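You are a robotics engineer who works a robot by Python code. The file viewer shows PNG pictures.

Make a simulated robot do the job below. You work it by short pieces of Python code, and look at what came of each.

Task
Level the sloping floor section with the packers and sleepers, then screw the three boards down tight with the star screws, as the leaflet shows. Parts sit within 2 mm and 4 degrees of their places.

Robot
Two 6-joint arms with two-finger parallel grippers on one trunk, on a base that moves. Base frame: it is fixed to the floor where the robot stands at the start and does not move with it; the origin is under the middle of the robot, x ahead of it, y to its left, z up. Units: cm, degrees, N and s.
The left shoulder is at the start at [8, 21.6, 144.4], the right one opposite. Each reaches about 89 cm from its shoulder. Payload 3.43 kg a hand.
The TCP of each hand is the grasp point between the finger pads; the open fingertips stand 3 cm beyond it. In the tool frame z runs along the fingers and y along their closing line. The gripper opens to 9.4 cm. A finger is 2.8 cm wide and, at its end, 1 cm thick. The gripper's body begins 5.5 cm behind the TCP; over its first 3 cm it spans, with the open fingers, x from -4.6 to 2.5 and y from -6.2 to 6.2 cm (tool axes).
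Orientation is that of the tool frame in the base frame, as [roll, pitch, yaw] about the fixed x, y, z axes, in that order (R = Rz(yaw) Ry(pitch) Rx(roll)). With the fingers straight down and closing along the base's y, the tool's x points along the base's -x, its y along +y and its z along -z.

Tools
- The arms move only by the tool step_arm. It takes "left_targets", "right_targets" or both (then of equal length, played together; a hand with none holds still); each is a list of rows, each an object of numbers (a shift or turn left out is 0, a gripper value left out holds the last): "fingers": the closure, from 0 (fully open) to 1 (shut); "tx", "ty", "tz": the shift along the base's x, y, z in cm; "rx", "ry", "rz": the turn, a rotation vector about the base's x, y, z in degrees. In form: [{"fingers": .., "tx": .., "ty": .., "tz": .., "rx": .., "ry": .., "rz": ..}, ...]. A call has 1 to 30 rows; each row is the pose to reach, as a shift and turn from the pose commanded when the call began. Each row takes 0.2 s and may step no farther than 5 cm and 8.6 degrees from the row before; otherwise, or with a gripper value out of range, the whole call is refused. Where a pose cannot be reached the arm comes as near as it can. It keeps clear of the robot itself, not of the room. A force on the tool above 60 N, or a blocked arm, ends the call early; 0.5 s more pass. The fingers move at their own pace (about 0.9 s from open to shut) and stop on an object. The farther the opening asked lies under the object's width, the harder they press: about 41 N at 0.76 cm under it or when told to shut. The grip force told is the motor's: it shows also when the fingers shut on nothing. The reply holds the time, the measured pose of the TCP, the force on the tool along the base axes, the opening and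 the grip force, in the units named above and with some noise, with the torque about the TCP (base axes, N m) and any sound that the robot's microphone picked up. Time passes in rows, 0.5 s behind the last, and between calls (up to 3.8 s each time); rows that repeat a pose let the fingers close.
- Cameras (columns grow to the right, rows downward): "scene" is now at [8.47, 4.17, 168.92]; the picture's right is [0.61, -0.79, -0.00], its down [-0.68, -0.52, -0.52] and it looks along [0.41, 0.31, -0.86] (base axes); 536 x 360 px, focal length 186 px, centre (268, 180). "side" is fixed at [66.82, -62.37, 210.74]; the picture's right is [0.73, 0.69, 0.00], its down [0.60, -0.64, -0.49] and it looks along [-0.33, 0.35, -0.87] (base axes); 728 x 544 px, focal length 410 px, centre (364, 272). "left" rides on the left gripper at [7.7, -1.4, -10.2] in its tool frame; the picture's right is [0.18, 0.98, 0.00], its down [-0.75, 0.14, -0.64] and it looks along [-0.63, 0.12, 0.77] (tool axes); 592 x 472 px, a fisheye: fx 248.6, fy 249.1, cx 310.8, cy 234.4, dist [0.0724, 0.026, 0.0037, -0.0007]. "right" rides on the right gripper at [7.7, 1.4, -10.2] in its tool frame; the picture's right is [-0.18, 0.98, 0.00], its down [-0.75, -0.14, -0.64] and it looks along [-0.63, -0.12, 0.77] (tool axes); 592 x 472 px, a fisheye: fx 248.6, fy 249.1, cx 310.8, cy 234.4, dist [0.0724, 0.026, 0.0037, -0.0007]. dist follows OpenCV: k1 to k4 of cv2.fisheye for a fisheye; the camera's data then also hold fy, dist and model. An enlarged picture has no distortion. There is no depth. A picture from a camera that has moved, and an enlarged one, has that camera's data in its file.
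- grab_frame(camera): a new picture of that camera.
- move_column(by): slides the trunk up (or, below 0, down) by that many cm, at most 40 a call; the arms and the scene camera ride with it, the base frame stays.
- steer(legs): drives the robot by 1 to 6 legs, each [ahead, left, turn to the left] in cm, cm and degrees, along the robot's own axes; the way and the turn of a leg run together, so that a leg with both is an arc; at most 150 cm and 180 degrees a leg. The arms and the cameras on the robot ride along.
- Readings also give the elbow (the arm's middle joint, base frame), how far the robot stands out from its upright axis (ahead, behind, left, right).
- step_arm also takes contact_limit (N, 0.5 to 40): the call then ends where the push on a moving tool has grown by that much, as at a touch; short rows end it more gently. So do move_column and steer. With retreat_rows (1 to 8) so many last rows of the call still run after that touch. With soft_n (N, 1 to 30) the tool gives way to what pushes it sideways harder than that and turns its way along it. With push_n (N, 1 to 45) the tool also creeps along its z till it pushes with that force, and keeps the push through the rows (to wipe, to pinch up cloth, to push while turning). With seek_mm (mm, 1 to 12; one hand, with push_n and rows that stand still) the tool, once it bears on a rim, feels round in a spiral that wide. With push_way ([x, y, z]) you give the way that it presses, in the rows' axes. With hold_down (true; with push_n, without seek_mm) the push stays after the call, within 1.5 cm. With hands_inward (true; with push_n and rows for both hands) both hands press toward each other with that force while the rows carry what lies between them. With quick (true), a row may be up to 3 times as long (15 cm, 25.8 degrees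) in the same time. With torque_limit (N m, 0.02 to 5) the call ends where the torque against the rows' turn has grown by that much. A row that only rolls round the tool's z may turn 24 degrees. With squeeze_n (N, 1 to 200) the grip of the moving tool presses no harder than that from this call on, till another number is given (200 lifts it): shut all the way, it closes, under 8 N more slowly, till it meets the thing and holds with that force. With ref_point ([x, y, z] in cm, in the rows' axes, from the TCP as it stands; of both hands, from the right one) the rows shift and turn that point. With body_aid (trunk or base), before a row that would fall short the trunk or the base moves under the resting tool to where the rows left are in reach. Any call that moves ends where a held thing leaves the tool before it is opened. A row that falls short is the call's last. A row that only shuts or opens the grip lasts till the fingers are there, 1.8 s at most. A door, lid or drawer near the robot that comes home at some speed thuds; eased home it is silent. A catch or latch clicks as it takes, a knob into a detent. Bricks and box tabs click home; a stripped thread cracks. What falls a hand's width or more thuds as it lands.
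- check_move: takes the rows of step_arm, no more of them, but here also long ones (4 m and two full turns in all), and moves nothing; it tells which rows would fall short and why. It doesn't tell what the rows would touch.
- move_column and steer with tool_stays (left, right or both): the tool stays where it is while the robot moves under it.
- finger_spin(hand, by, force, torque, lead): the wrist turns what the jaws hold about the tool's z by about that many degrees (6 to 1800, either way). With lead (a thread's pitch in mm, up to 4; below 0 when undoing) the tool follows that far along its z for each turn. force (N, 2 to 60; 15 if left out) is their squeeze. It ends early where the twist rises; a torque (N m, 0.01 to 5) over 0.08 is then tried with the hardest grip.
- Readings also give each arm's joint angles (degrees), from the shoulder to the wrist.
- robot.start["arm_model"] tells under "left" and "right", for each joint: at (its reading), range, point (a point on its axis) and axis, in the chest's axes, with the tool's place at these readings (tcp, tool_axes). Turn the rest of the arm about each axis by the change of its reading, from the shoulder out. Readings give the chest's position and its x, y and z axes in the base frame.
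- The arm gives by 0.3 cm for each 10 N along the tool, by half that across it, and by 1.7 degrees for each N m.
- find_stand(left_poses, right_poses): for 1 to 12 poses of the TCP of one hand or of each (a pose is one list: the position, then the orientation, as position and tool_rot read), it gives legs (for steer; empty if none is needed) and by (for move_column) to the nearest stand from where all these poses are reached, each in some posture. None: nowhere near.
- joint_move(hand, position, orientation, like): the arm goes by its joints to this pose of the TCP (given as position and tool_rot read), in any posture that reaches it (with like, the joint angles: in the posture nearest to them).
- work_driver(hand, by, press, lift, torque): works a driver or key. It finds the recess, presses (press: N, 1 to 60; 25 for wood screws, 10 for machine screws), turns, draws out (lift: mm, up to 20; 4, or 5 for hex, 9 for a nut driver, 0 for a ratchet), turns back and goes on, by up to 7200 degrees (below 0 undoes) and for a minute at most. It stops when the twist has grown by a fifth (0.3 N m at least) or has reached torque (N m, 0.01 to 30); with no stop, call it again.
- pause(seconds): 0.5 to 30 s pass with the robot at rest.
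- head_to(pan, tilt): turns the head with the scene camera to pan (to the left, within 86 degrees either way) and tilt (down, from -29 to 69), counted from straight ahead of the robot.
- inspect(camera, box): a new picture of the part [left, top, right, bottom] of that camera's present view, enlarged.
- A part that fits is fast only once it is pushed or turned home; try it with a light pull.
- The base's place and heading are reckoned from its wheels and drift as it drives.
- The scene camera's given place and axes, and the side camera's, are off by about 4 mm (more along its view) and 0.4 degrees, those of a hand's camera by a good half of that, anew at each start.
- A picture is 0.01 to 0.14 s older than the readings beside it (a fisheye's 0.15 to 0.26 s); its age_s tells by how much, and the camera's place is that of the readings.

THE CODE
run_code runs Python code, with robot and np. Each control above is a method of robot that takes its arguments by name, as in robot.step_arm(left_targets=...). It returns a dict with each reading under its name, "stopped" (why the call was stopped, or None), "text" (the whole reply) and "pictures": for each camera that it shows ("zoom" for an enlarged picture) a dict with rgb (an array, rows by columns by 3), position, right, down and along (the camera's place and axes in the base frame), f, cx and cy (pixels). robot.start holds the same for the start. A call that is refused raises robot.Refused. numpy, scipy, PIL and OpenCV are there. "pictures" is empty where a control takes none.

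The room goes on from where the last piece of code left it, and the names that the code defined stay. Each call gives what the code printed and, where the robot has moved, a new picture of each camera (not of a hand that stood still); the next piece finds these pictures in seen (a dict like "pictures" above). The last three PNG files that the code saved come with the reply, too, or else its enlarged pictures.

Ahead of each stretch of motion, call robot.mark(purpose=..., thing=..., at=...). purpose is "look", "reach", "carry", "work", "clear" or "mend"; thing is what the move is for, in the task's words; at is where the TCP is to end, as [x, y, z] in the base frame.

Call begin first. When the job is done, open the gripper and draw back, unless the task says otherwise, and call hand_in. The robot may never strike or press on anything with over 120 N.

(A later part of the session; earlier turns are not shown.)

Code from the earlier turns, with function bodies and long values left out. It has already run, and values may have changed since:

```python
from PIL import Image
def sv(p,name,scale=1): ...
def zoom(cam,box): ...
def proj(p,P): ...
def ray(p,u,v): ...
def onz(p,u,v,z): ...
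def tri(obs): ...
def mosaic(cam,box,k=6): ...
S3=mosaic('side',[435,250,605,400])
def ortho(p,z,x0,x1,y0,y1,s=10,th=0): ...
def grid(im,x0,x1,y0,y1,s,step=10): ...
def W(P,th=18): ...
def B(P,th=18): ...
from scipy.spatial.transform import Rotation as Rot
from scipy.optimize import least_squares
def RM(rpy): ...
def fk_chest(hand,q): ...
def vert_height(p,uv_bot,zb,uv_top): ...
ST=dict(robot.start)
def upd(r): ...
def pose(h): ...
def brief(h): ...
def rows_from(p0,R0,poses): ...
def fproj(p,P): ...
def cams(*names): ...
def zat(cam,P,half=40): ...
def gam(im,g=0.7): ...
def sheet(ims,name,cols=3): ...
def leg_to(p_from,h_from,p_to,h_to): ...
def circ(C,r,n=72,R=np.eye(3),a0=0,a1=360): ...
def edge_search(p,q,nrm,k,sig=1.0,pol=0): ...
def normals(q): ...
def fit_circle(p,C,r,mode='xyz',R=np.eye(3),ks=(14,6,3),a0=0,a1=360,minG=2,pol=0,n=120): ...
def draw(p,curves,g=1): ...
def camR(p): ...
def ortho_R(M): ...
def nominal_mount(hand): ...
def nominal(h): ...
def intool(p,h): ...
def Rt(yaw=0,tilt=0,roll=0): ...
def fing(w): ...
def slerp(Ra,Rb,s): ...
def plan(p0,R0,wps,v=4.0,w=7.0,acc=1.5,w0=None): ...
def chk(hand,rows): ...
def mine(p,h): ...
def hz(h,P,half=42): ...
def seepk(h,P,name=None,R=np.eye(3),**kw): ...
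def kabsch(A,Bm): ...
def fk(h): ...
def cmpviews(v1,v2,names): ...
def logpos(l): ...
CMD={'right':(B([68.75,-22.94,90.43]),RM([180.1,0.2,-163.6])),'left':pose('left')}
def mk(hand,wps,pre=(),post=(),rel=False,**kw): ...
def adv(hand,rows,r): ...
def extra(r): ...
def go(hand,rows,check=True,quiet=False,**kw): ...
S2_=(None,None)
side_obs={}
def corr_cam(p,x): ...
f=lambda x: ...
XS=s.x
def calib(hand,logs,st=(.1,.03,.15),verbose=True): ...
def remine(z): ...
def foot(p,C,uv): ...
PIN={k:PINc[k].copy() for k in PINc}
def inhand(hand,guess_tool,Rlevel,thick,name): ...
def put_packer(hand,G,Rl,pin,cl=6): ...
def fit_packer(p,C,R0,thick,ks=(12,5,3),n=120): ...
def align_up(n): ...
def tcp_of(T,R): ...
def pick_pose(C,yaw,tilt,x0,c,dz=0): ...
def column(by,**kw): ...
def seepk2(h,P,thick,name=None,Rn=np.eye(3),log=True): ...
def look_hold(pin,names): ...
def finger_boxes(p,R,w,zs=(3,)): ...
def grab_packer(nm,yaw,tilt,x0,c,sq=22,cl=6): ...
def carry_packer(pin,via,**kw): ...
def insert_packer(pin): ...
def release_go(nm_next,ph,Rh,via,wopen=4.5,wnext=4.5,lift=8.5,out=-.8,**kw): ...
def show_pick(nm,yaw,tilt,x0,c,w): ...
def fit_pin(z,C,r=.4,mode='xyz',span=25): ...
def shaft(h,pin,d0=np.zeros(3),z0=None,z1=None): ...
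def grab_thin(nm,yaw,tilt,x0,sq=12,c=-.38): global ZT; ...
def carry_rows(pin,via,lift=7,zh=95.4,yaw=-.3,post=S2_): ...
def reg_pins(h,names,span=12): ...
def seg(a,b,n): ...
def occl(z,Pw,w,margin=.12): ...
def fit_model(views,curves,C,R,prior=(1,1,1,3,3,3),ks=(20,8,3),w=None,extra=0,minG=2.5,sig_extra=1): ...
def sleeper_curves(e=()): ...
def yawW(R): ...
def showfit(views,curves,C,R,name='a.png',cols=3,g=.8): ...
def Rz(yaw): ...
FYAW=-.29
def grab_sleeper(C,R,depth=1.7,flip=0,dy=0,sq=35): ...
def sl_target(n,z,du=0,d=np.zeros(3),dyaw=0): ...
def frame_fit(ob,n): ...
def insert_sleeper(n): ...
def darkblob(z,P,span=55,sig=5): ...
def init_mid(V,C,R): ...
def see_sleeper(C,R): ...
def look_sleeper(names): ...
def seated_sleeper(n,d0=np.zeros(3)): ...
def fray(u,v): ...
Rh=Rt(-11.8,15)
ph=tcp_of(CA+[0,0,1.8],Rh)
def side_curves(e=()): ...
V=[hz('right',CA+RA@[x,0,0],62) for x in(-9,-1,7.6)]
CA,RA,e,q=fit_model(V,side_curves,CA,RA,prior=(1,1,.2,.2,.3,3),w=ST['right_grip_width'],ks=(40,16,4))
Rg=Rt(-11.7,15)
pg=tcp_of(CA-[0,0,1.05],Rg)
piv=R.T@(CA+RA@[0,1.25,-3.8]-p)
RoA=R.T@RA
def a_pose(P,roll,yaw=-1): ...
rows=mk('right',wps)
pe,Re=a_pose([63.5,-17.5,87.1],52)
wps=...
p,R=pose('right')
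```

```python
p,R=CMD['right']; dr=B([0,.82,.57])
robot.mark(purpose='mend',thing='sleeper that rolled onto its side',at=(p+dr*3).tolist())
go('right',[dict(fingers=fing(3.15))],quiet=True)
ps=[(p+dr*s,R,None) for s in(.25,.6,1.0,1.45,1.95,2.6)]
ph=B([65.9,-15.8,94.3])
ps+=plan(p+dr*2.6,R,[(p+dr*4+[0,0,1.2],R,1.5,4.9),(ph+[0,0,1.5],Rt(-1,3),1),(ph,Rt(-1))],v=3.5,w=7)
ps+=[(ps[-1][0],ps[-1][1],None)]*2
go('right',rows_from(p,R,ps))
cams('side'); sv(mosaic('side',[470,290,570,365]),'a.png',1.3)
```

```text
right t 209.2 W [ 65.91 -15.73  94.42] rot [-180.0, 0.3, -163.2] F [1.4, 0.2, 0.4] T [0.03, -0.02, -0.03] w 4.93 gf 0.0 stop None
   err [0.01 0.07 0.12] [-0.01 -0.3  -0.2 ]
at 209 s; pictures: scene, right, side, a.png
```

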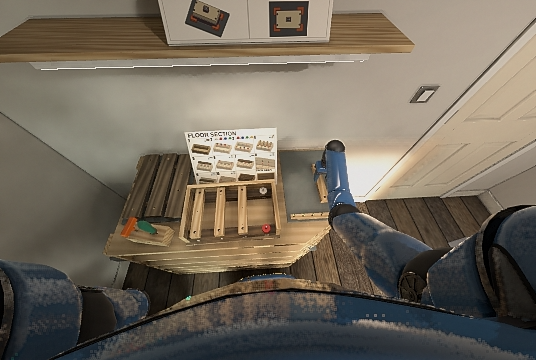

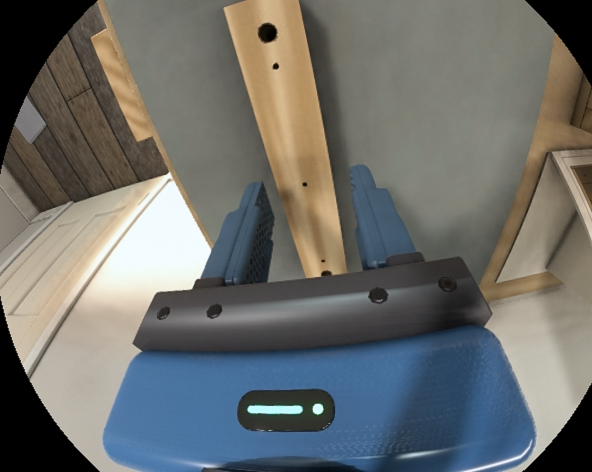

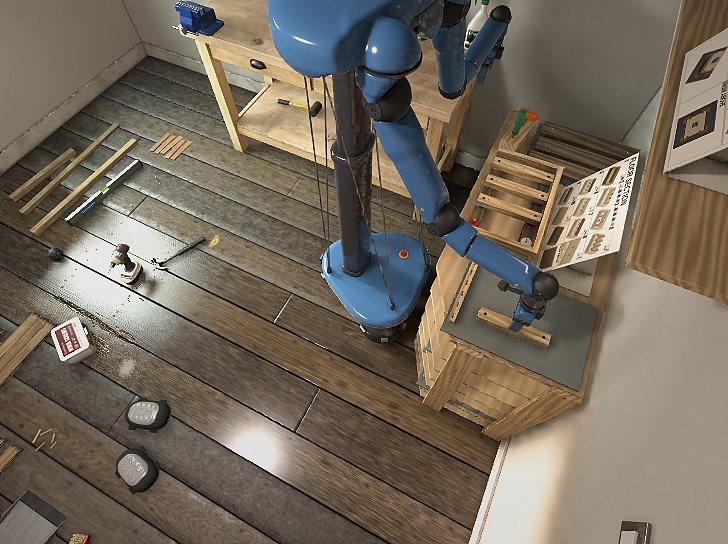

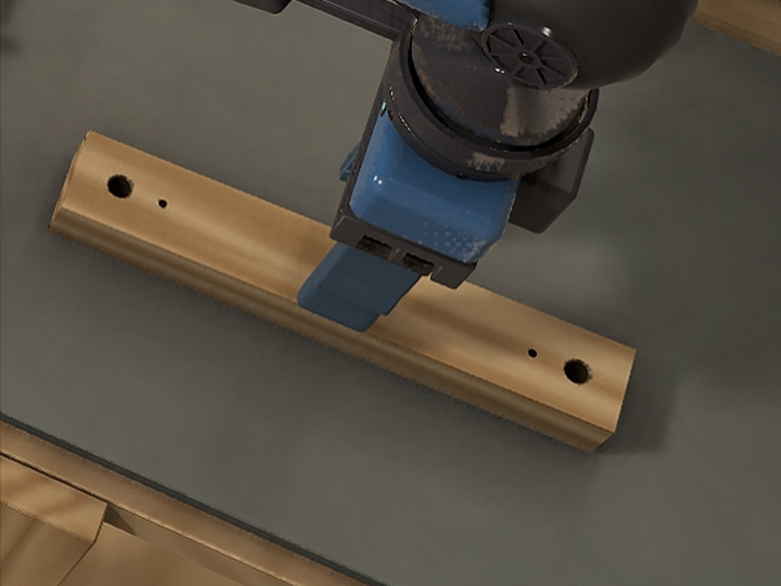

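```python
SA4=see_sleeper(B([66.1,-16.1,89.6]),Rz(0))
grab_sleeper(*SA4)
p,R=CMD['right']
wps=[(p+[0,0,7],R,4),(B([58,-3,102.3]),Rt(-.3),6),(B([51,14.5,102.3]),Rt(-.3),3),(*sl_target(4,95.6,-1.0),.8),sl_target(4,95.3,-.1)]
rows=mk('right',wps,post=S2_); print(len(rows))
robot.mark(purpose='carry',thing='sleeper',at=sl_target(4,92.5)[0].tolist())
go('right',rows)
ob=look_sleeper([]); ob+=seated_sleeper(2); ob+=seated_sleeper(3); frame_fit(ob,4)
```

```text
[ 66.15 -16.1   89.66] -0.3525626421308874 [0.02 0.02] (0.12, 380, 380)
right t 211.1 W [ 66.12 -16.1   90.93] rot [180.0, -0.2, -162.8] F [-0.5, -0.2, -0.7] T [0.0, 0.0, 0.03] w 4.93 gf 0.0 stop None
   err [-0.03  0.08  0.09] [-0.   -0.1  -0.65]
right t 212.3 W [ 66.16 -16.06  90.93] rot [-179.5, -0.2, -162.1] F [-0.4, 0.0, 1.8] T [0.0, -0.06, 0.0] w 3.76 gf 32.2 stop None
   err [0.02 0.11 0.09] [-0.5  -0.1   0.05]
16
right t 215.5 W [51.81 14.18 99.06] rot [-179.8, 0.0, -162.2] F [0.1, 0.6, -1.2] T [0.02, 0.02, 0.02] w 3.76 gf 32.3 stop None
   err [ 0.   -0.11 -0.01] [-0.2   0.    0.09]
sleeper [51.83 14.21 97.78] yaw -0.32 up [-0.07  0.2 ] (0.18, 162, 162) tool [-0.02  0.03  1.28]
   seated 2 [ 0.01  0.04 -0.06] yaw -0.33 [-0.01  0.05] (0.08, 514, 515)
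   seated 3 [-0.03  0.02 -0.03] yaw -0.24 [0.04 0.04] (0.13, 384, 384)
frame shift [-0.02  0.02 -0.04] rot [-0.02  0.   -0.02] res 0.2
to go [ 0.05  0.13 -0.02] [0.2  0.07 0.  ]
at 216 s; pictures: scene, right, side, a.png, b.png
```

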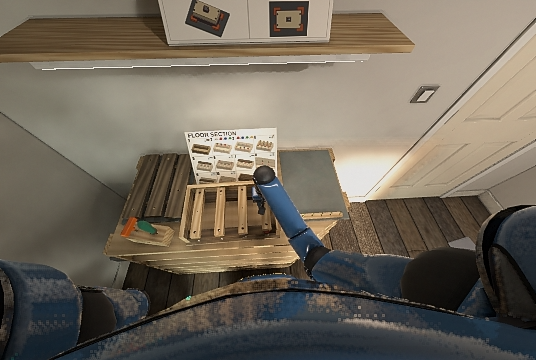

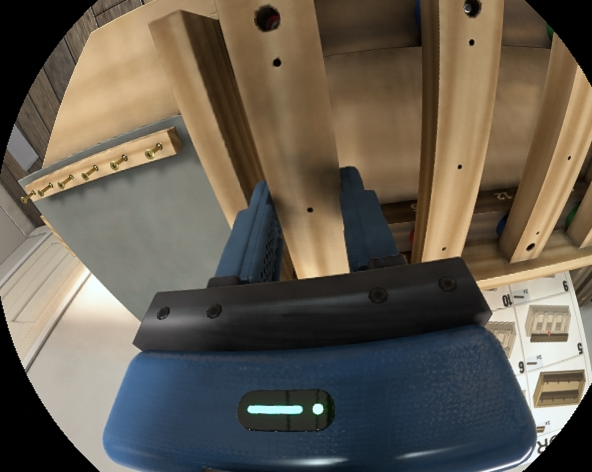

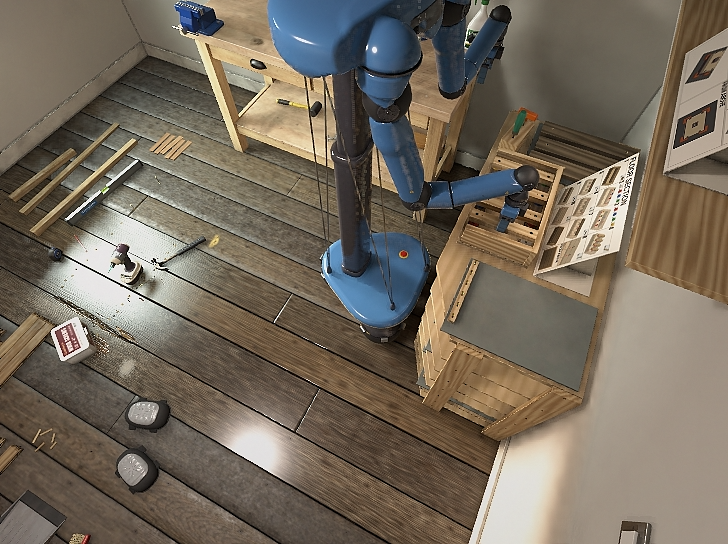

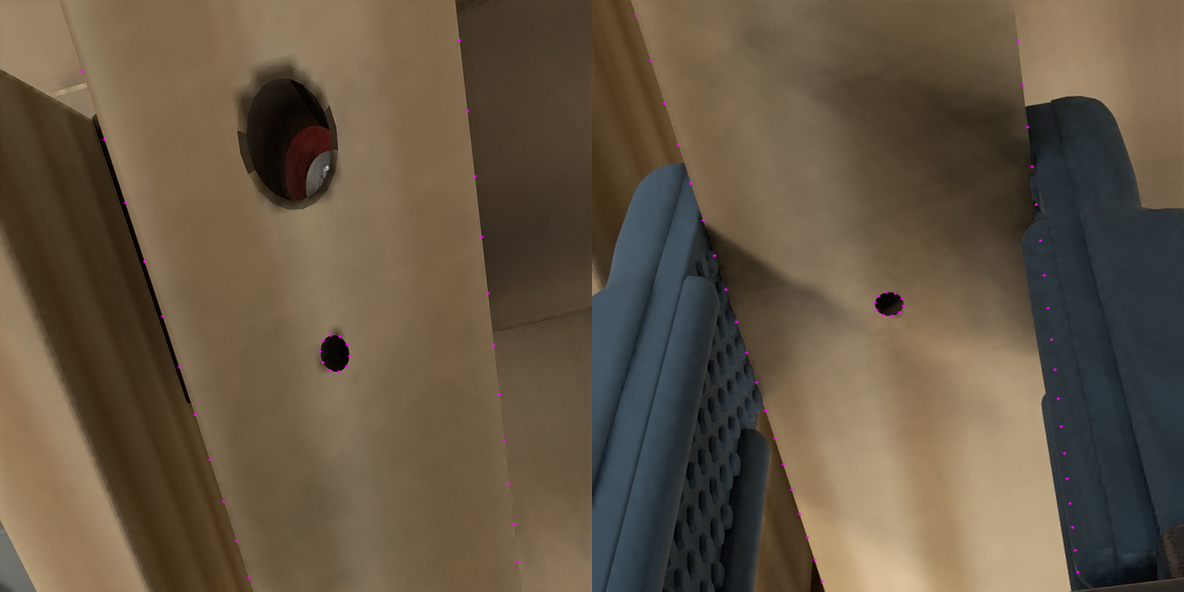

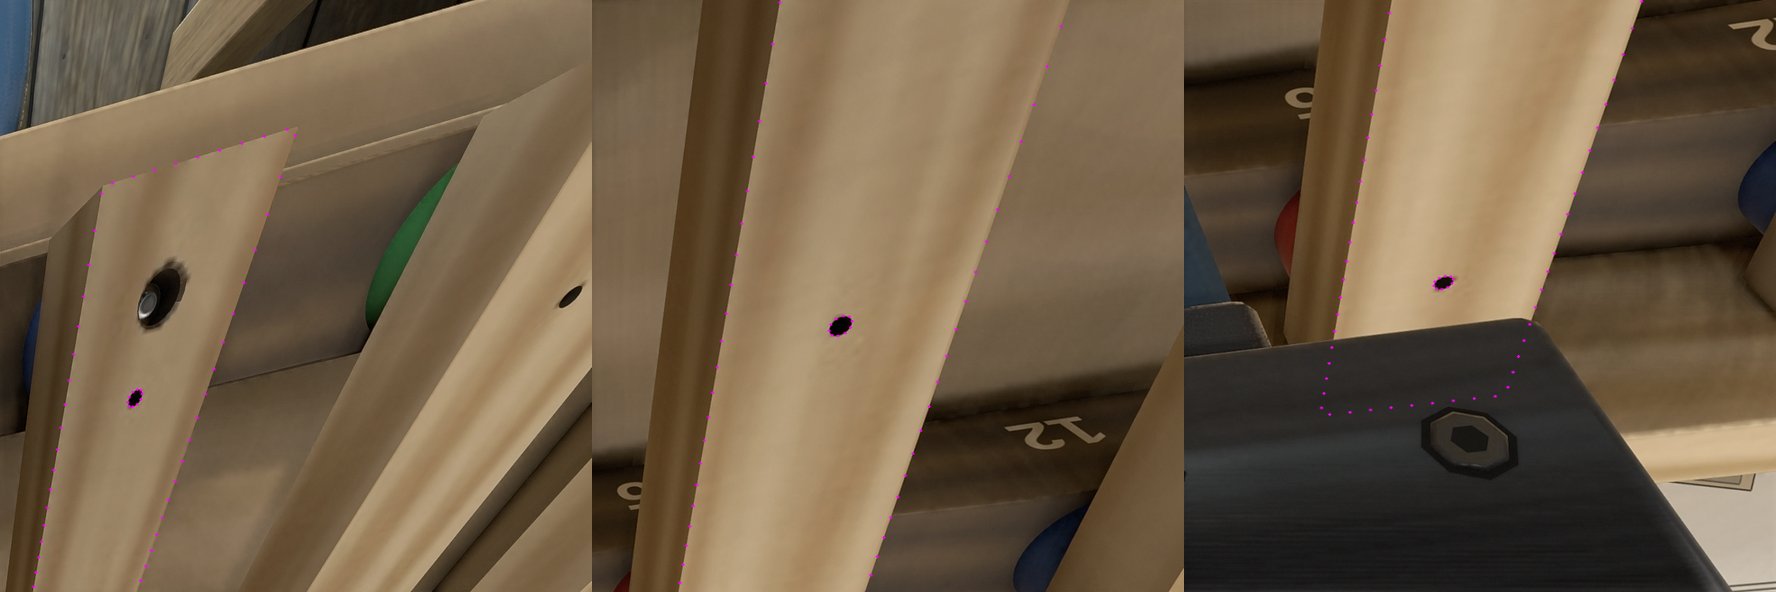

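```python
VW=[hz('right',B([40.8,9.5,96.6]),50),hz('right',B([48.2,-1,90]),42),hz('right',B([48,-8,90]),42)]
e=insert_sleeper(4); assert abs(e)<.35
sheet([z['rgb'] for z in VW],'b.png')
cams('scene','side')
SBd=mosaic('scene',[105,145,215,255]); SBs=mosaic('side',[490,100,645,200])
sheet([gam(np.array(Image.fromarray(SBd['rgb']).resize((990,990),Image.LANCZOS)),.7),gam(SBs['rgb'],.7)],'a.png')
print(SBd['rgb'].shape)
```

```text
right t 217.3 W [51.97 14.39 96.32] rot [-179.8, -0.1, -162.2] F [-0.4, -1.1, 5.9] T [0.0, 0.0, 0.01] w 3.76 gf 32.8 stop None
   err [ 0.11 -0.04  0.32] [-0.4   0.03  0.09]
underside [51.99 14.42 92.54] miss [0.11 0.07 0.08]
(660, 660, 3)
at 217 s; pictures: scene, right, side, b.png, a.png
```

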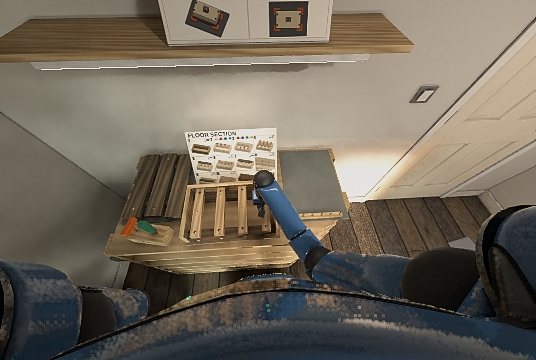

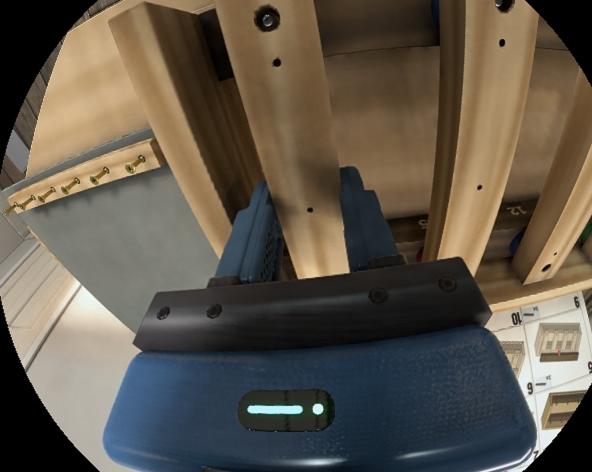

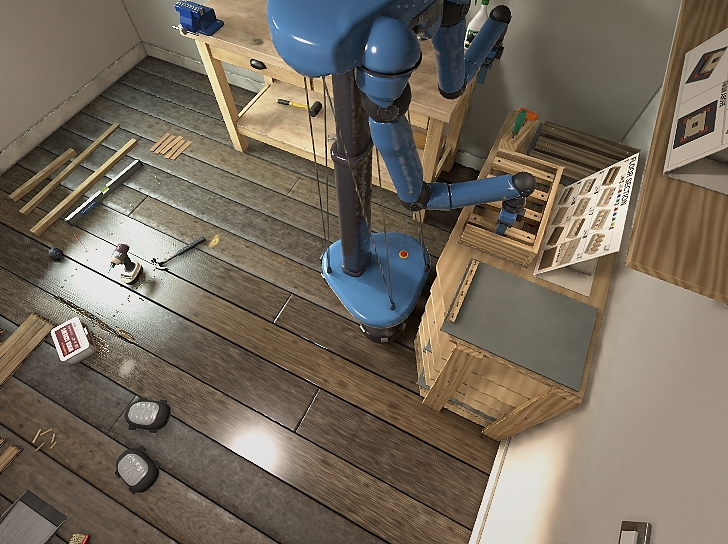

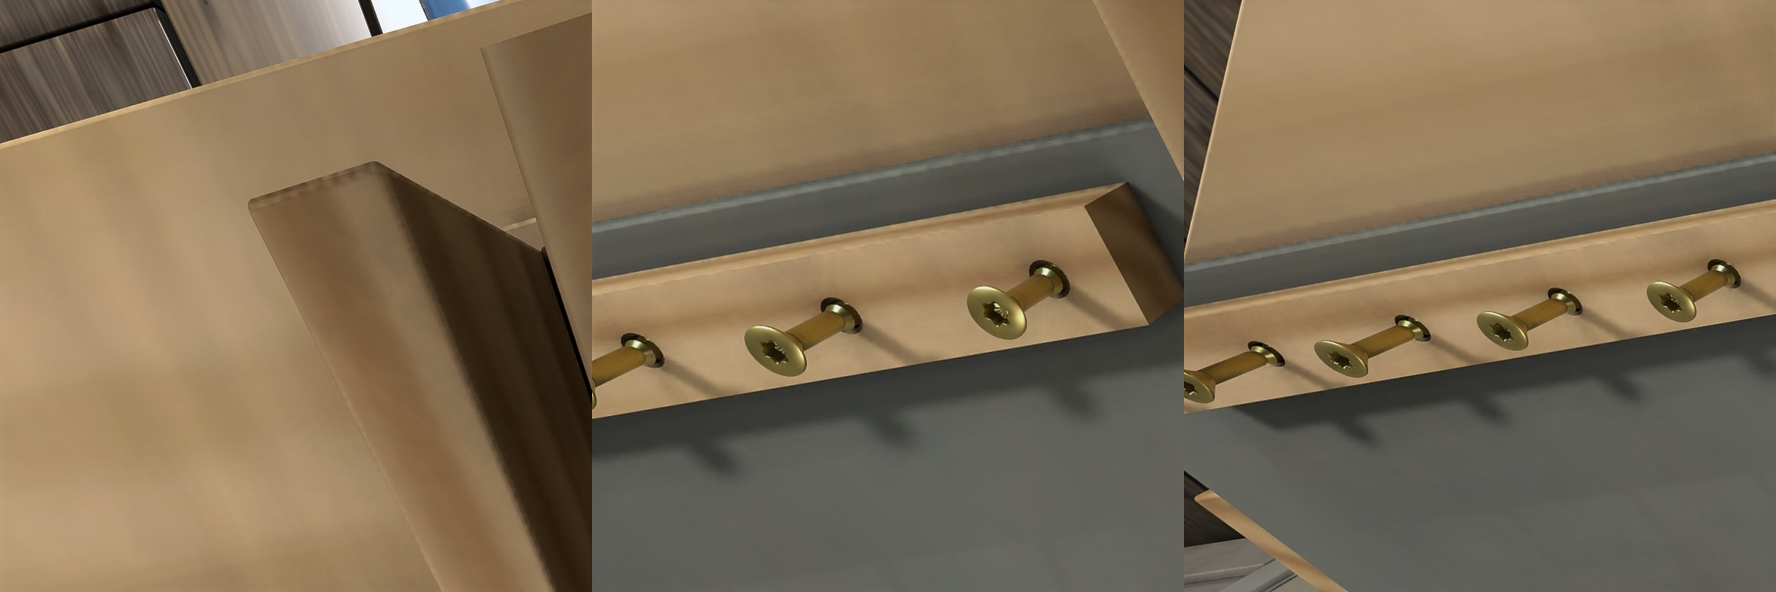

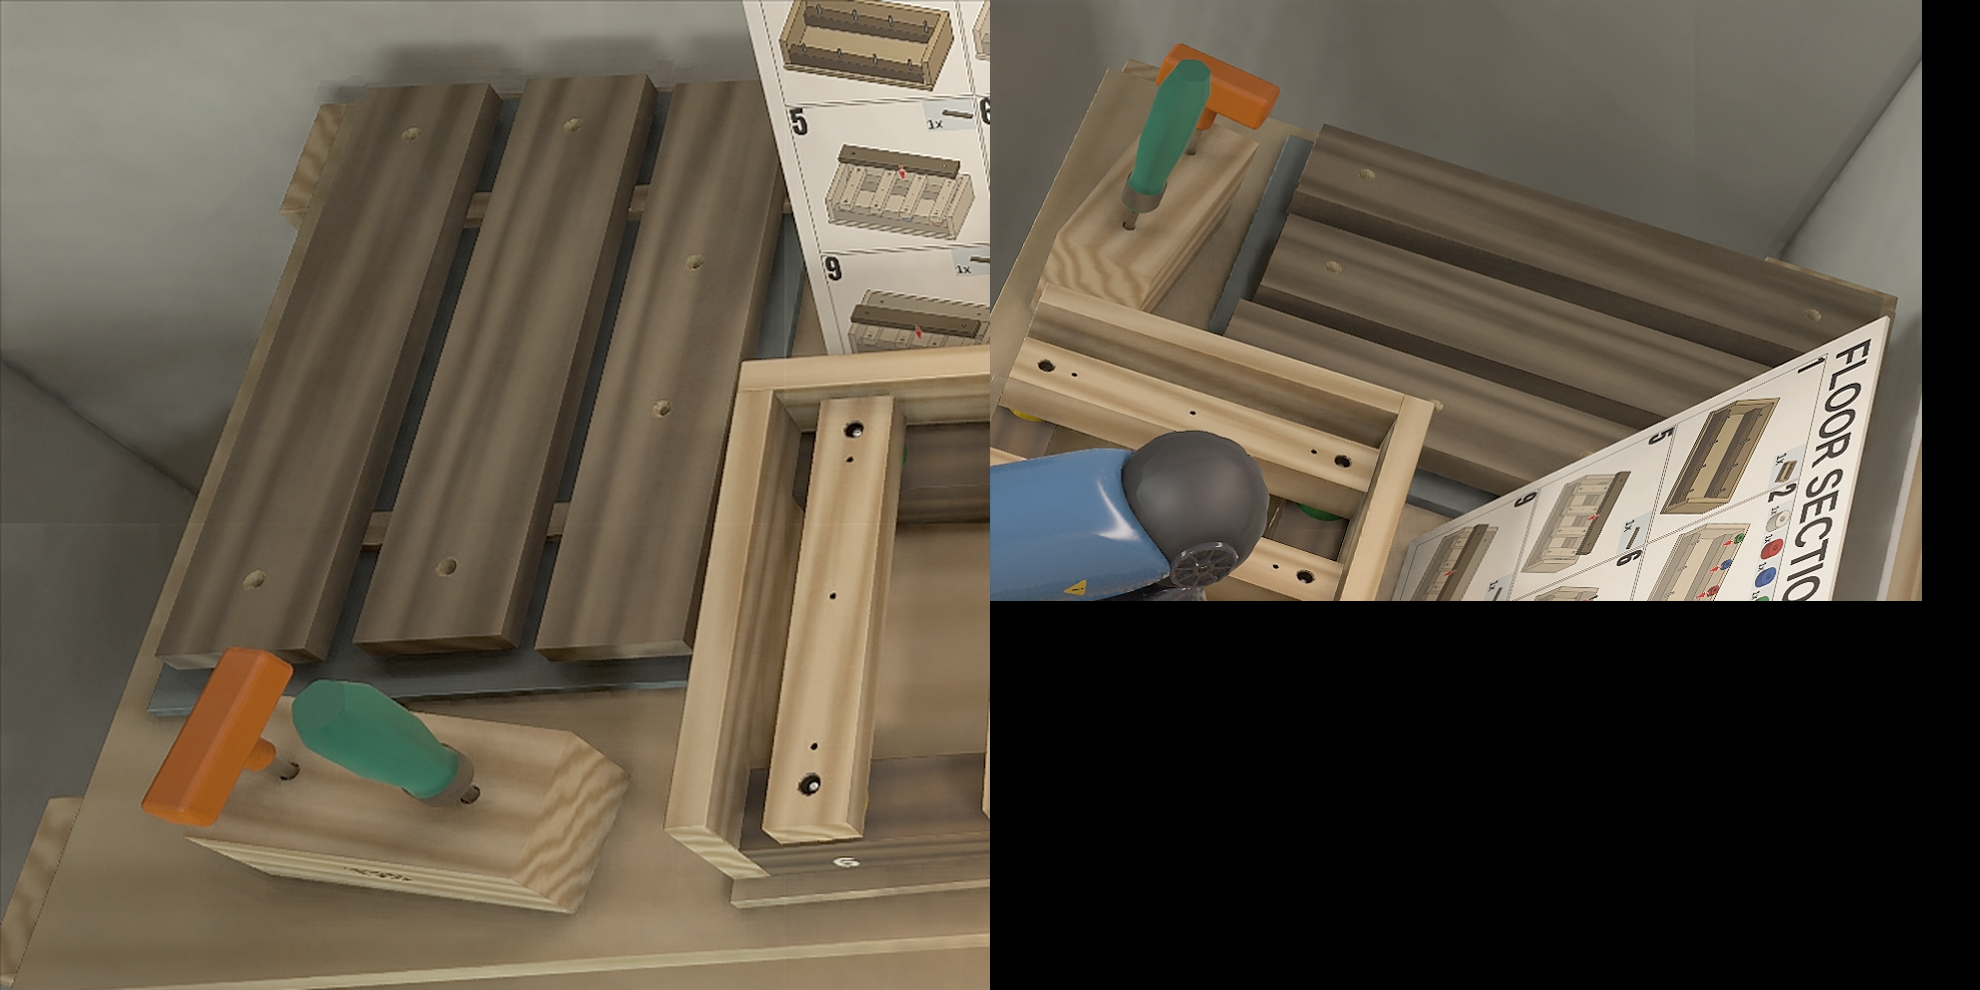

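```python
def pilot(n,j): 
    c=(PIN['F%d'%n]+PIN['B%d'%n])/2; return np.r_[c[:2],95.0]+Rz(FYAW)@[7.6*j,0,0]
def pnp(p,pts,prior=(.5,.4),extra=[]):
    ob=[(p,P,np.array(uv)) for P,uv in pts]+extra
    f=lambda x:np.concatenate([np.concatenate([(proj(corr_cam(pp,x),P)-uv)/.7 for pp,P,uv in ob]),x[:3]/prior[0],x[3:]/prior[1]])
    s=least_squares(f,np.zeros(6),loss='soft_l1'); return s.x,s.fun
def autopts(p,x,keys,span=9):
    out=[]
    for n,j in keys:
        P=pilot(n,j); q=proj(corr_cam(p,x),P)
        if 10<q[0]<p['rgb'].shape[1]-10 and 10<q[1]<p['rgb'].shape[0]-10: out.append((P,darkblob(corr_cam(p,x),P,span,1.6)))
    return out
SF=mosaic('side',[460,140,570,260]); SG=mosaic('scene',[180,178,345,248])
keys=[(1,-1),(1,0),(1,1),(2,1),(2,-1),(3,-1)]
pts=autopts(SF,XS,keys); XS,res=pnp(SF,pts,extra=[(S3,PK0_,side_obs[k]) for k,PK0_ in dict(white=B([68.79,-22.97,88.87]),blue1=B([74.83,-23.16,88.29]),green1=B([59.4,-1.48,87.95]),red1=B([76.77,-6.98,88.58]),blue2=B([86.27,-19.92,88.25])).items()]); print(XS,res.round(1))
x0,_=pnp(SBd,[(pilot(1,-1),(814/1.5,746/1.5)),(pilot(1,0),(833/1.5,596/1.5)),(pilot(1,1),(850/1.5,459/1.5))])
pts=autopts(SG,x0,[(1,-1),(1,0),(1,1),(2,-1),(2,0),(2,1),(3,-1),(3,0),(4,-1)]); XC,res=pnp(SG,pts); print(XC,res.round(1))
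a=corr_cam(SBd,XC);b=corr_cam(SBs,XS)
for nm,ua,ub in [('b3 far hole',(410,134),(1813,315)),('b3 near hole',(255,579),(1367,174)),('b2 near hole',(446,566),(1333,267)),('b1 near hole',(662,409),(1437,405)),
  ('b3 NL',(156,656),(1324,124)),('b2 NL',(355,641),(1291,214)),('b1 NL',(535,649),(1240,298)),('wall outBL',(743,360),(1435,402)),('wall inBL',(775,390),(1405,417)),('wall FL',(666,828),(1046,286)),
  ('g hole',(470,794),(1129,225)),('o hole',(289,771),(1191,150)),('g top',(322,703),(1191,69)),('T far',(243,650),(1274,95)),('T near',(165,808),(1174,50))]:
    X,e=tri([(a,ua[0]/1.5,ua[1]/1.5),(b,ub[0]-990,ub[1])]); print(nm,W(X),round(e[0],2))
for uv in [(373,165),(250,203)]: print('wall',[W(onz(VW[0],*uv,z_)) for z_ in(96.4,96.8)])
```

```text
[-0.65  0.17  0.15 -0.08  0.12 -0.42] [  0.7  -0.5   0.3  -0.    0.7   0.1  -0.5   0.8  -5.    6.4  -0.2 -11.6  -0.5  -0.1   0.3  -0.1   0.1  -0.1  -0.3   0.1   0.5  -0.2  -1.3   0.3
   0.3  -0.2   0.3  -1. ]
[ 0.53  0.16 -0.53 -0.16 -0.18 -0.23] [-0.  -0.   0.7 -0.4 -0.2 -0.3 -0.4  0.6  0.4  0.4  0.5  0.4 -0.3 -0.1 -0.7 -0.1  0.2 -0.5  1.1  0.3 -1.1 -0.4 -0.4 -0.6]
b3 far hole [87.88 75.82 89.94] 0.09
b3 near hole [57.9  76.59 90.05] 0.08
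b2 near hole [57.78 66.75 90.  ] 0.1
b1 near hole [66.63 57.02 89.97] 0.04
b3 NL [54.06 80.58 89.85] 0.07
b2 NL [53.98 70.54 89.96] 0.02
b1 NL [52.7  61.15 90.01] 0.01
wall outBL [65.31 50.01 96.43] 0.04
wall inBL [63.85 48.46 95.84] 0.13
wall FL [40.81 50.23 95.9 ] 0.12
g hole [44.16 60.96 93.23] 0.05
o hole [46.11 69.89 93.11] 0.03
g top [ 44.08  60.54 106.1 ] 0.07
T far [49.66 69.21 99.49] 0.08
T near [42.56 70.39 99.67] 0.01
wall [array([40.62, 10.26, 96.4 ]), array([40.73, 10.43, 96.8 ])]
wall [array([40.61,  8.58, 96.4 ]), array([40.72,  8.81, 96.8 ])]
at 217 s; pictures: 652_zoom.png, 653_zoom.png, 654_zoom.png
```

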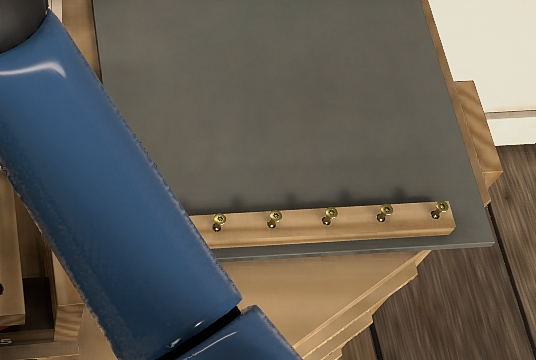

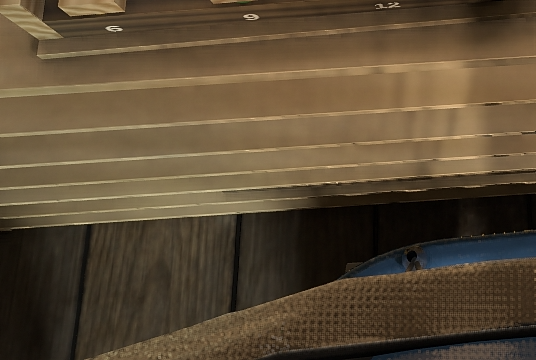

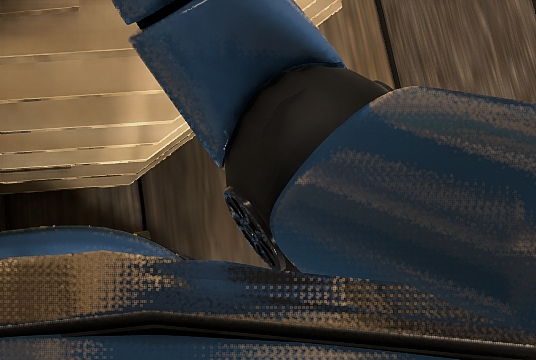

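```python
def go2(rl,rr,**kw):
    n=max(len(rl),len(rr)); strip=lambda w:{k:v for k,v in w.items() if k!='fingers'}
    rl=rl+[strip(rl[-1])]*(n-len(rl)); rr=rr+[strip(rr[-1])]*(n-len(rr))
    t=robot.check_move(left_targets=rl,right_targets=rr)['text']
    if 'every row is in reach' not in t or 'fall short' in t: raise RuntimeError(t)
    r=upd(robot.step_arm(left_targets=rl,right_targets=rr,**kw)); adv('left',rl,r); adv('right',rr,r)
    for h in('left','right'):
        brief(h); p,R=pose(h); print('   err',W(p-CMD[h][0]))
    extra(r); return r
def drive(legs,**kw):
    r=upd(robot.steer(legs=legs,**kw)); extra(r)
    for h in('left','right'): CMD[h]=pose(h); brief(h)
    print('base',W(np.r_[ST['robot x, y, heading'][:2],0])[:2],ST['robot x, y, heading'][2],'chest',W(ST['chest position']))
CMD['left']=pose('left')
p,R=CMD['right']
robot.mark(purpose='clear',thing='sleeper',at=(p+[0,0,6]).tolist())
go('right',[dict(fingers=fing(4.25))],quiet=True)
DV=14.5
rr=mk('right',[(p+[0,0,6.3],R,3),(B([50,0,102]),Rt(-1),5,1.8),(B([48.15,.9-DV,96.5]),Rt(-1.5))],v=2.5)
BD={'b3':B([72.9,76.2,90.0]),'b2':B([72.8,66.4,90.0]),'b1':B([71.6,56.9,90.0])}
Rh=Rt(-1.5,16); ph=tcp_of(BD['b3']+B([0,-DV,3.2]),Rh)
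rl=mk('left',[(B([47,83,105]),Rt(-1,8),12),(B([65,71,102]),Rt(-1.5,14),6,8.6),(ph,Rh)])
print(len(rl),len(rr))
robot.mark(purpose='reach',thing='first board',at=(ph+B([0,DV,-5])).tolist())
go2(rl,rr)
drive([[0,DV,0]])
```

```text
18 16
left t 222.8 W [72.28 61.72 96.14] rot [179.9, 15.8, -163.6] F [0.7, -0.4, 0.3] T [-0.02, -0.02, 0.02] w 8.59 gf 0.0 stop None
   err [0.21 0.   0.06]
right t 222.8 W [ 48.04 -13.6   96.42] rot [179.9, 0.0, -163.5] F [-1.1, 0.7, 0.0] T [-0.01, 0.01, 0.02] w 1.79 gf 0.2 stop None
   err [-0.11 -0.   -0.08]
left t 224.1 W [72.3  76.99 96.01] rot [-179.6, 15.8, -163.6] F [0.4, 0.8, -0.4] T [0.0, 0.03, 0.02] w 8.59 gf 0.0 stop None
right t 224.1 W [48.13  1.74 96.63] rot [-179.8, 0.2, -163.5] F [0.3, 0.3, 0.2] T [0.04, 0.02, 0.03] w 1.79 gf 0.0 stop None
base [ 6.15 31.54] 18.1 chest [  6.54  32.2  148.65]
at 224 s; pictures: scene, right, left, side
```

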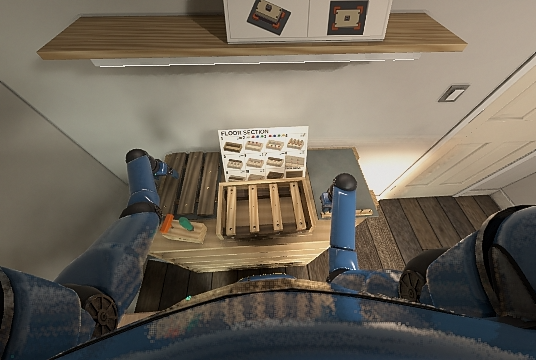

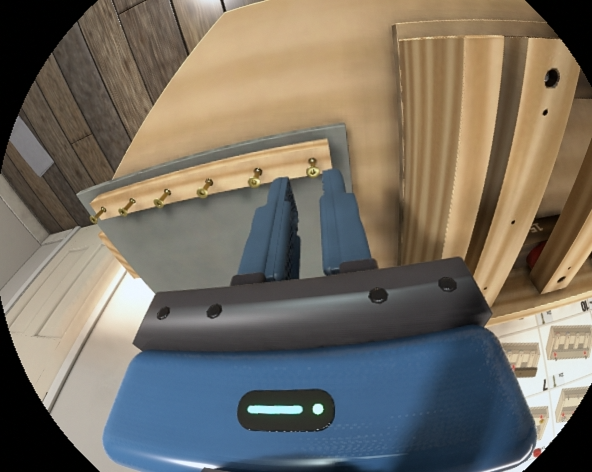

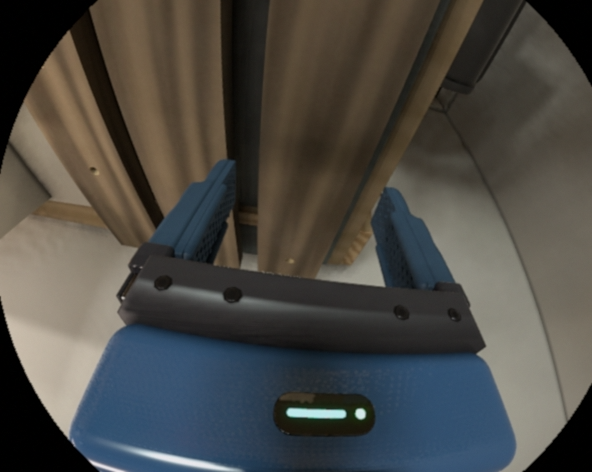

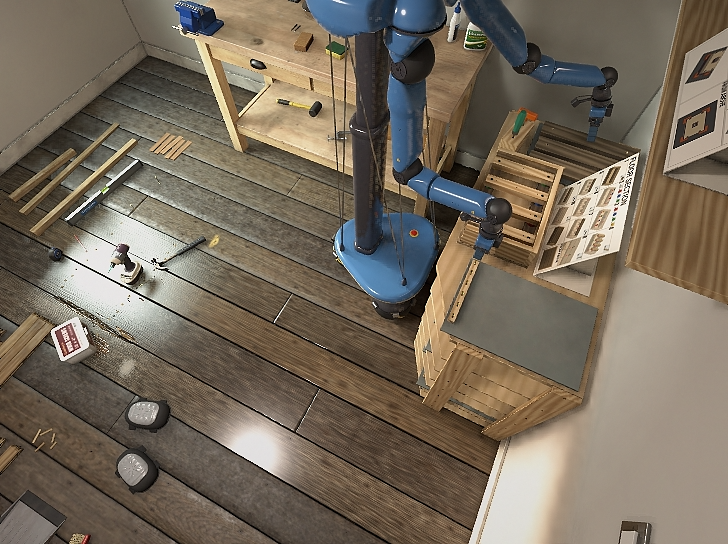

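```python
upd(robot.pause(seconds=1.0)); brief('left'); brief('right'); print(W(ST['chest position']))
for h in('left','right'): CMD[h]=pose(h)
FC=np.r_[((PIN['F1']+PIN['B4'])/2)[:2],95.0]; FR=Rz(FYAW)   # frame pose: centre of the sleepers' top, x to the back, y to the left
def frame_curves(e=(),rows=(-1,0,1),sl=(1,2,3,4),xr=(-11.2,11.2)):
    cs=[]
    for n in sl:
        y=15-10*(n-1)
        cs+=[(seg([xr[0],y+s*1.9,0],[xr[1],y+s*1.9,0],100),.7) for s in(-1,1)]+[(circ([7.6*j,y,0],.175,24),1) for j in rows]
    return cs
def find_frame(h,spots,C,R,rows=(-1,0,1),sl=(1,2,3,4),xr=(-11.2,11.2),first=None,half=50,name='a.png',prior=(.6,.6,.3,.3,.3,.6)):
    V=[hz(h,C+R@[x,y,0],half) for x,y in spots]
    P=C+R@[*spots[0],0]; u,v=darkblob(V[0],P,60,4); C=C+onz(V[0],u,v,P[2])-P
    cv=lambda e=():frame_curves(e,rows,sl,xr)
    C,R,e,q=fit_model(V,cv,C,R,prior=prior,w=ST[h+'_grip_width'],ks=(10,6,3)); print('frame',W(C),'yaw',round(yawW(R),2),'up',np.degrees(W(R[:,2])[:2]),q)
    showfit(V,cv,C,R,name); return C,R,V
print(W(FC))
FC1,FR1,V=find_frame('right',[(-7.6,-15),(0,-15),(7.6,-15),(7.6,-5)],FC,FR,sl=(3,4),half=42)
VB=[hz('left',BD['b3']+B([x,y,0]),h_) for x,y,h_ in[(16,0,50),(-5,3.7,60),(-5,-4.5,60),(5,-4.5,60)]]
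sheet([gam(z['rgb'],.7) for z in VB],'b.png',2)
```

```text
left t 225.1 W [72.25 76.59 96.22] rot [-179.9, 15.8, -163.6] F [-0.7, -0.2, -0.5] T [0.03, 0.0, -0.02] w 8.59 gf 0.1 stop None
right t 225.1 W [48.04  1.25 96.24] rot [180.0, 0.1, -163.6] F [0.2, -0.4, -0.2] T [0.01, -0.02, -0.01] w 1.79 gf 0.1 stop None
[  6.57  31.5  148.54]
[51.97 29.33 95.  ]
frame [51.93 29.47 94.78] yaw -0.35 up [0.08 0.05] (0.08, 305, 305)
at 225 s; pictures: scene, right, left, side, a.png, b.png
```

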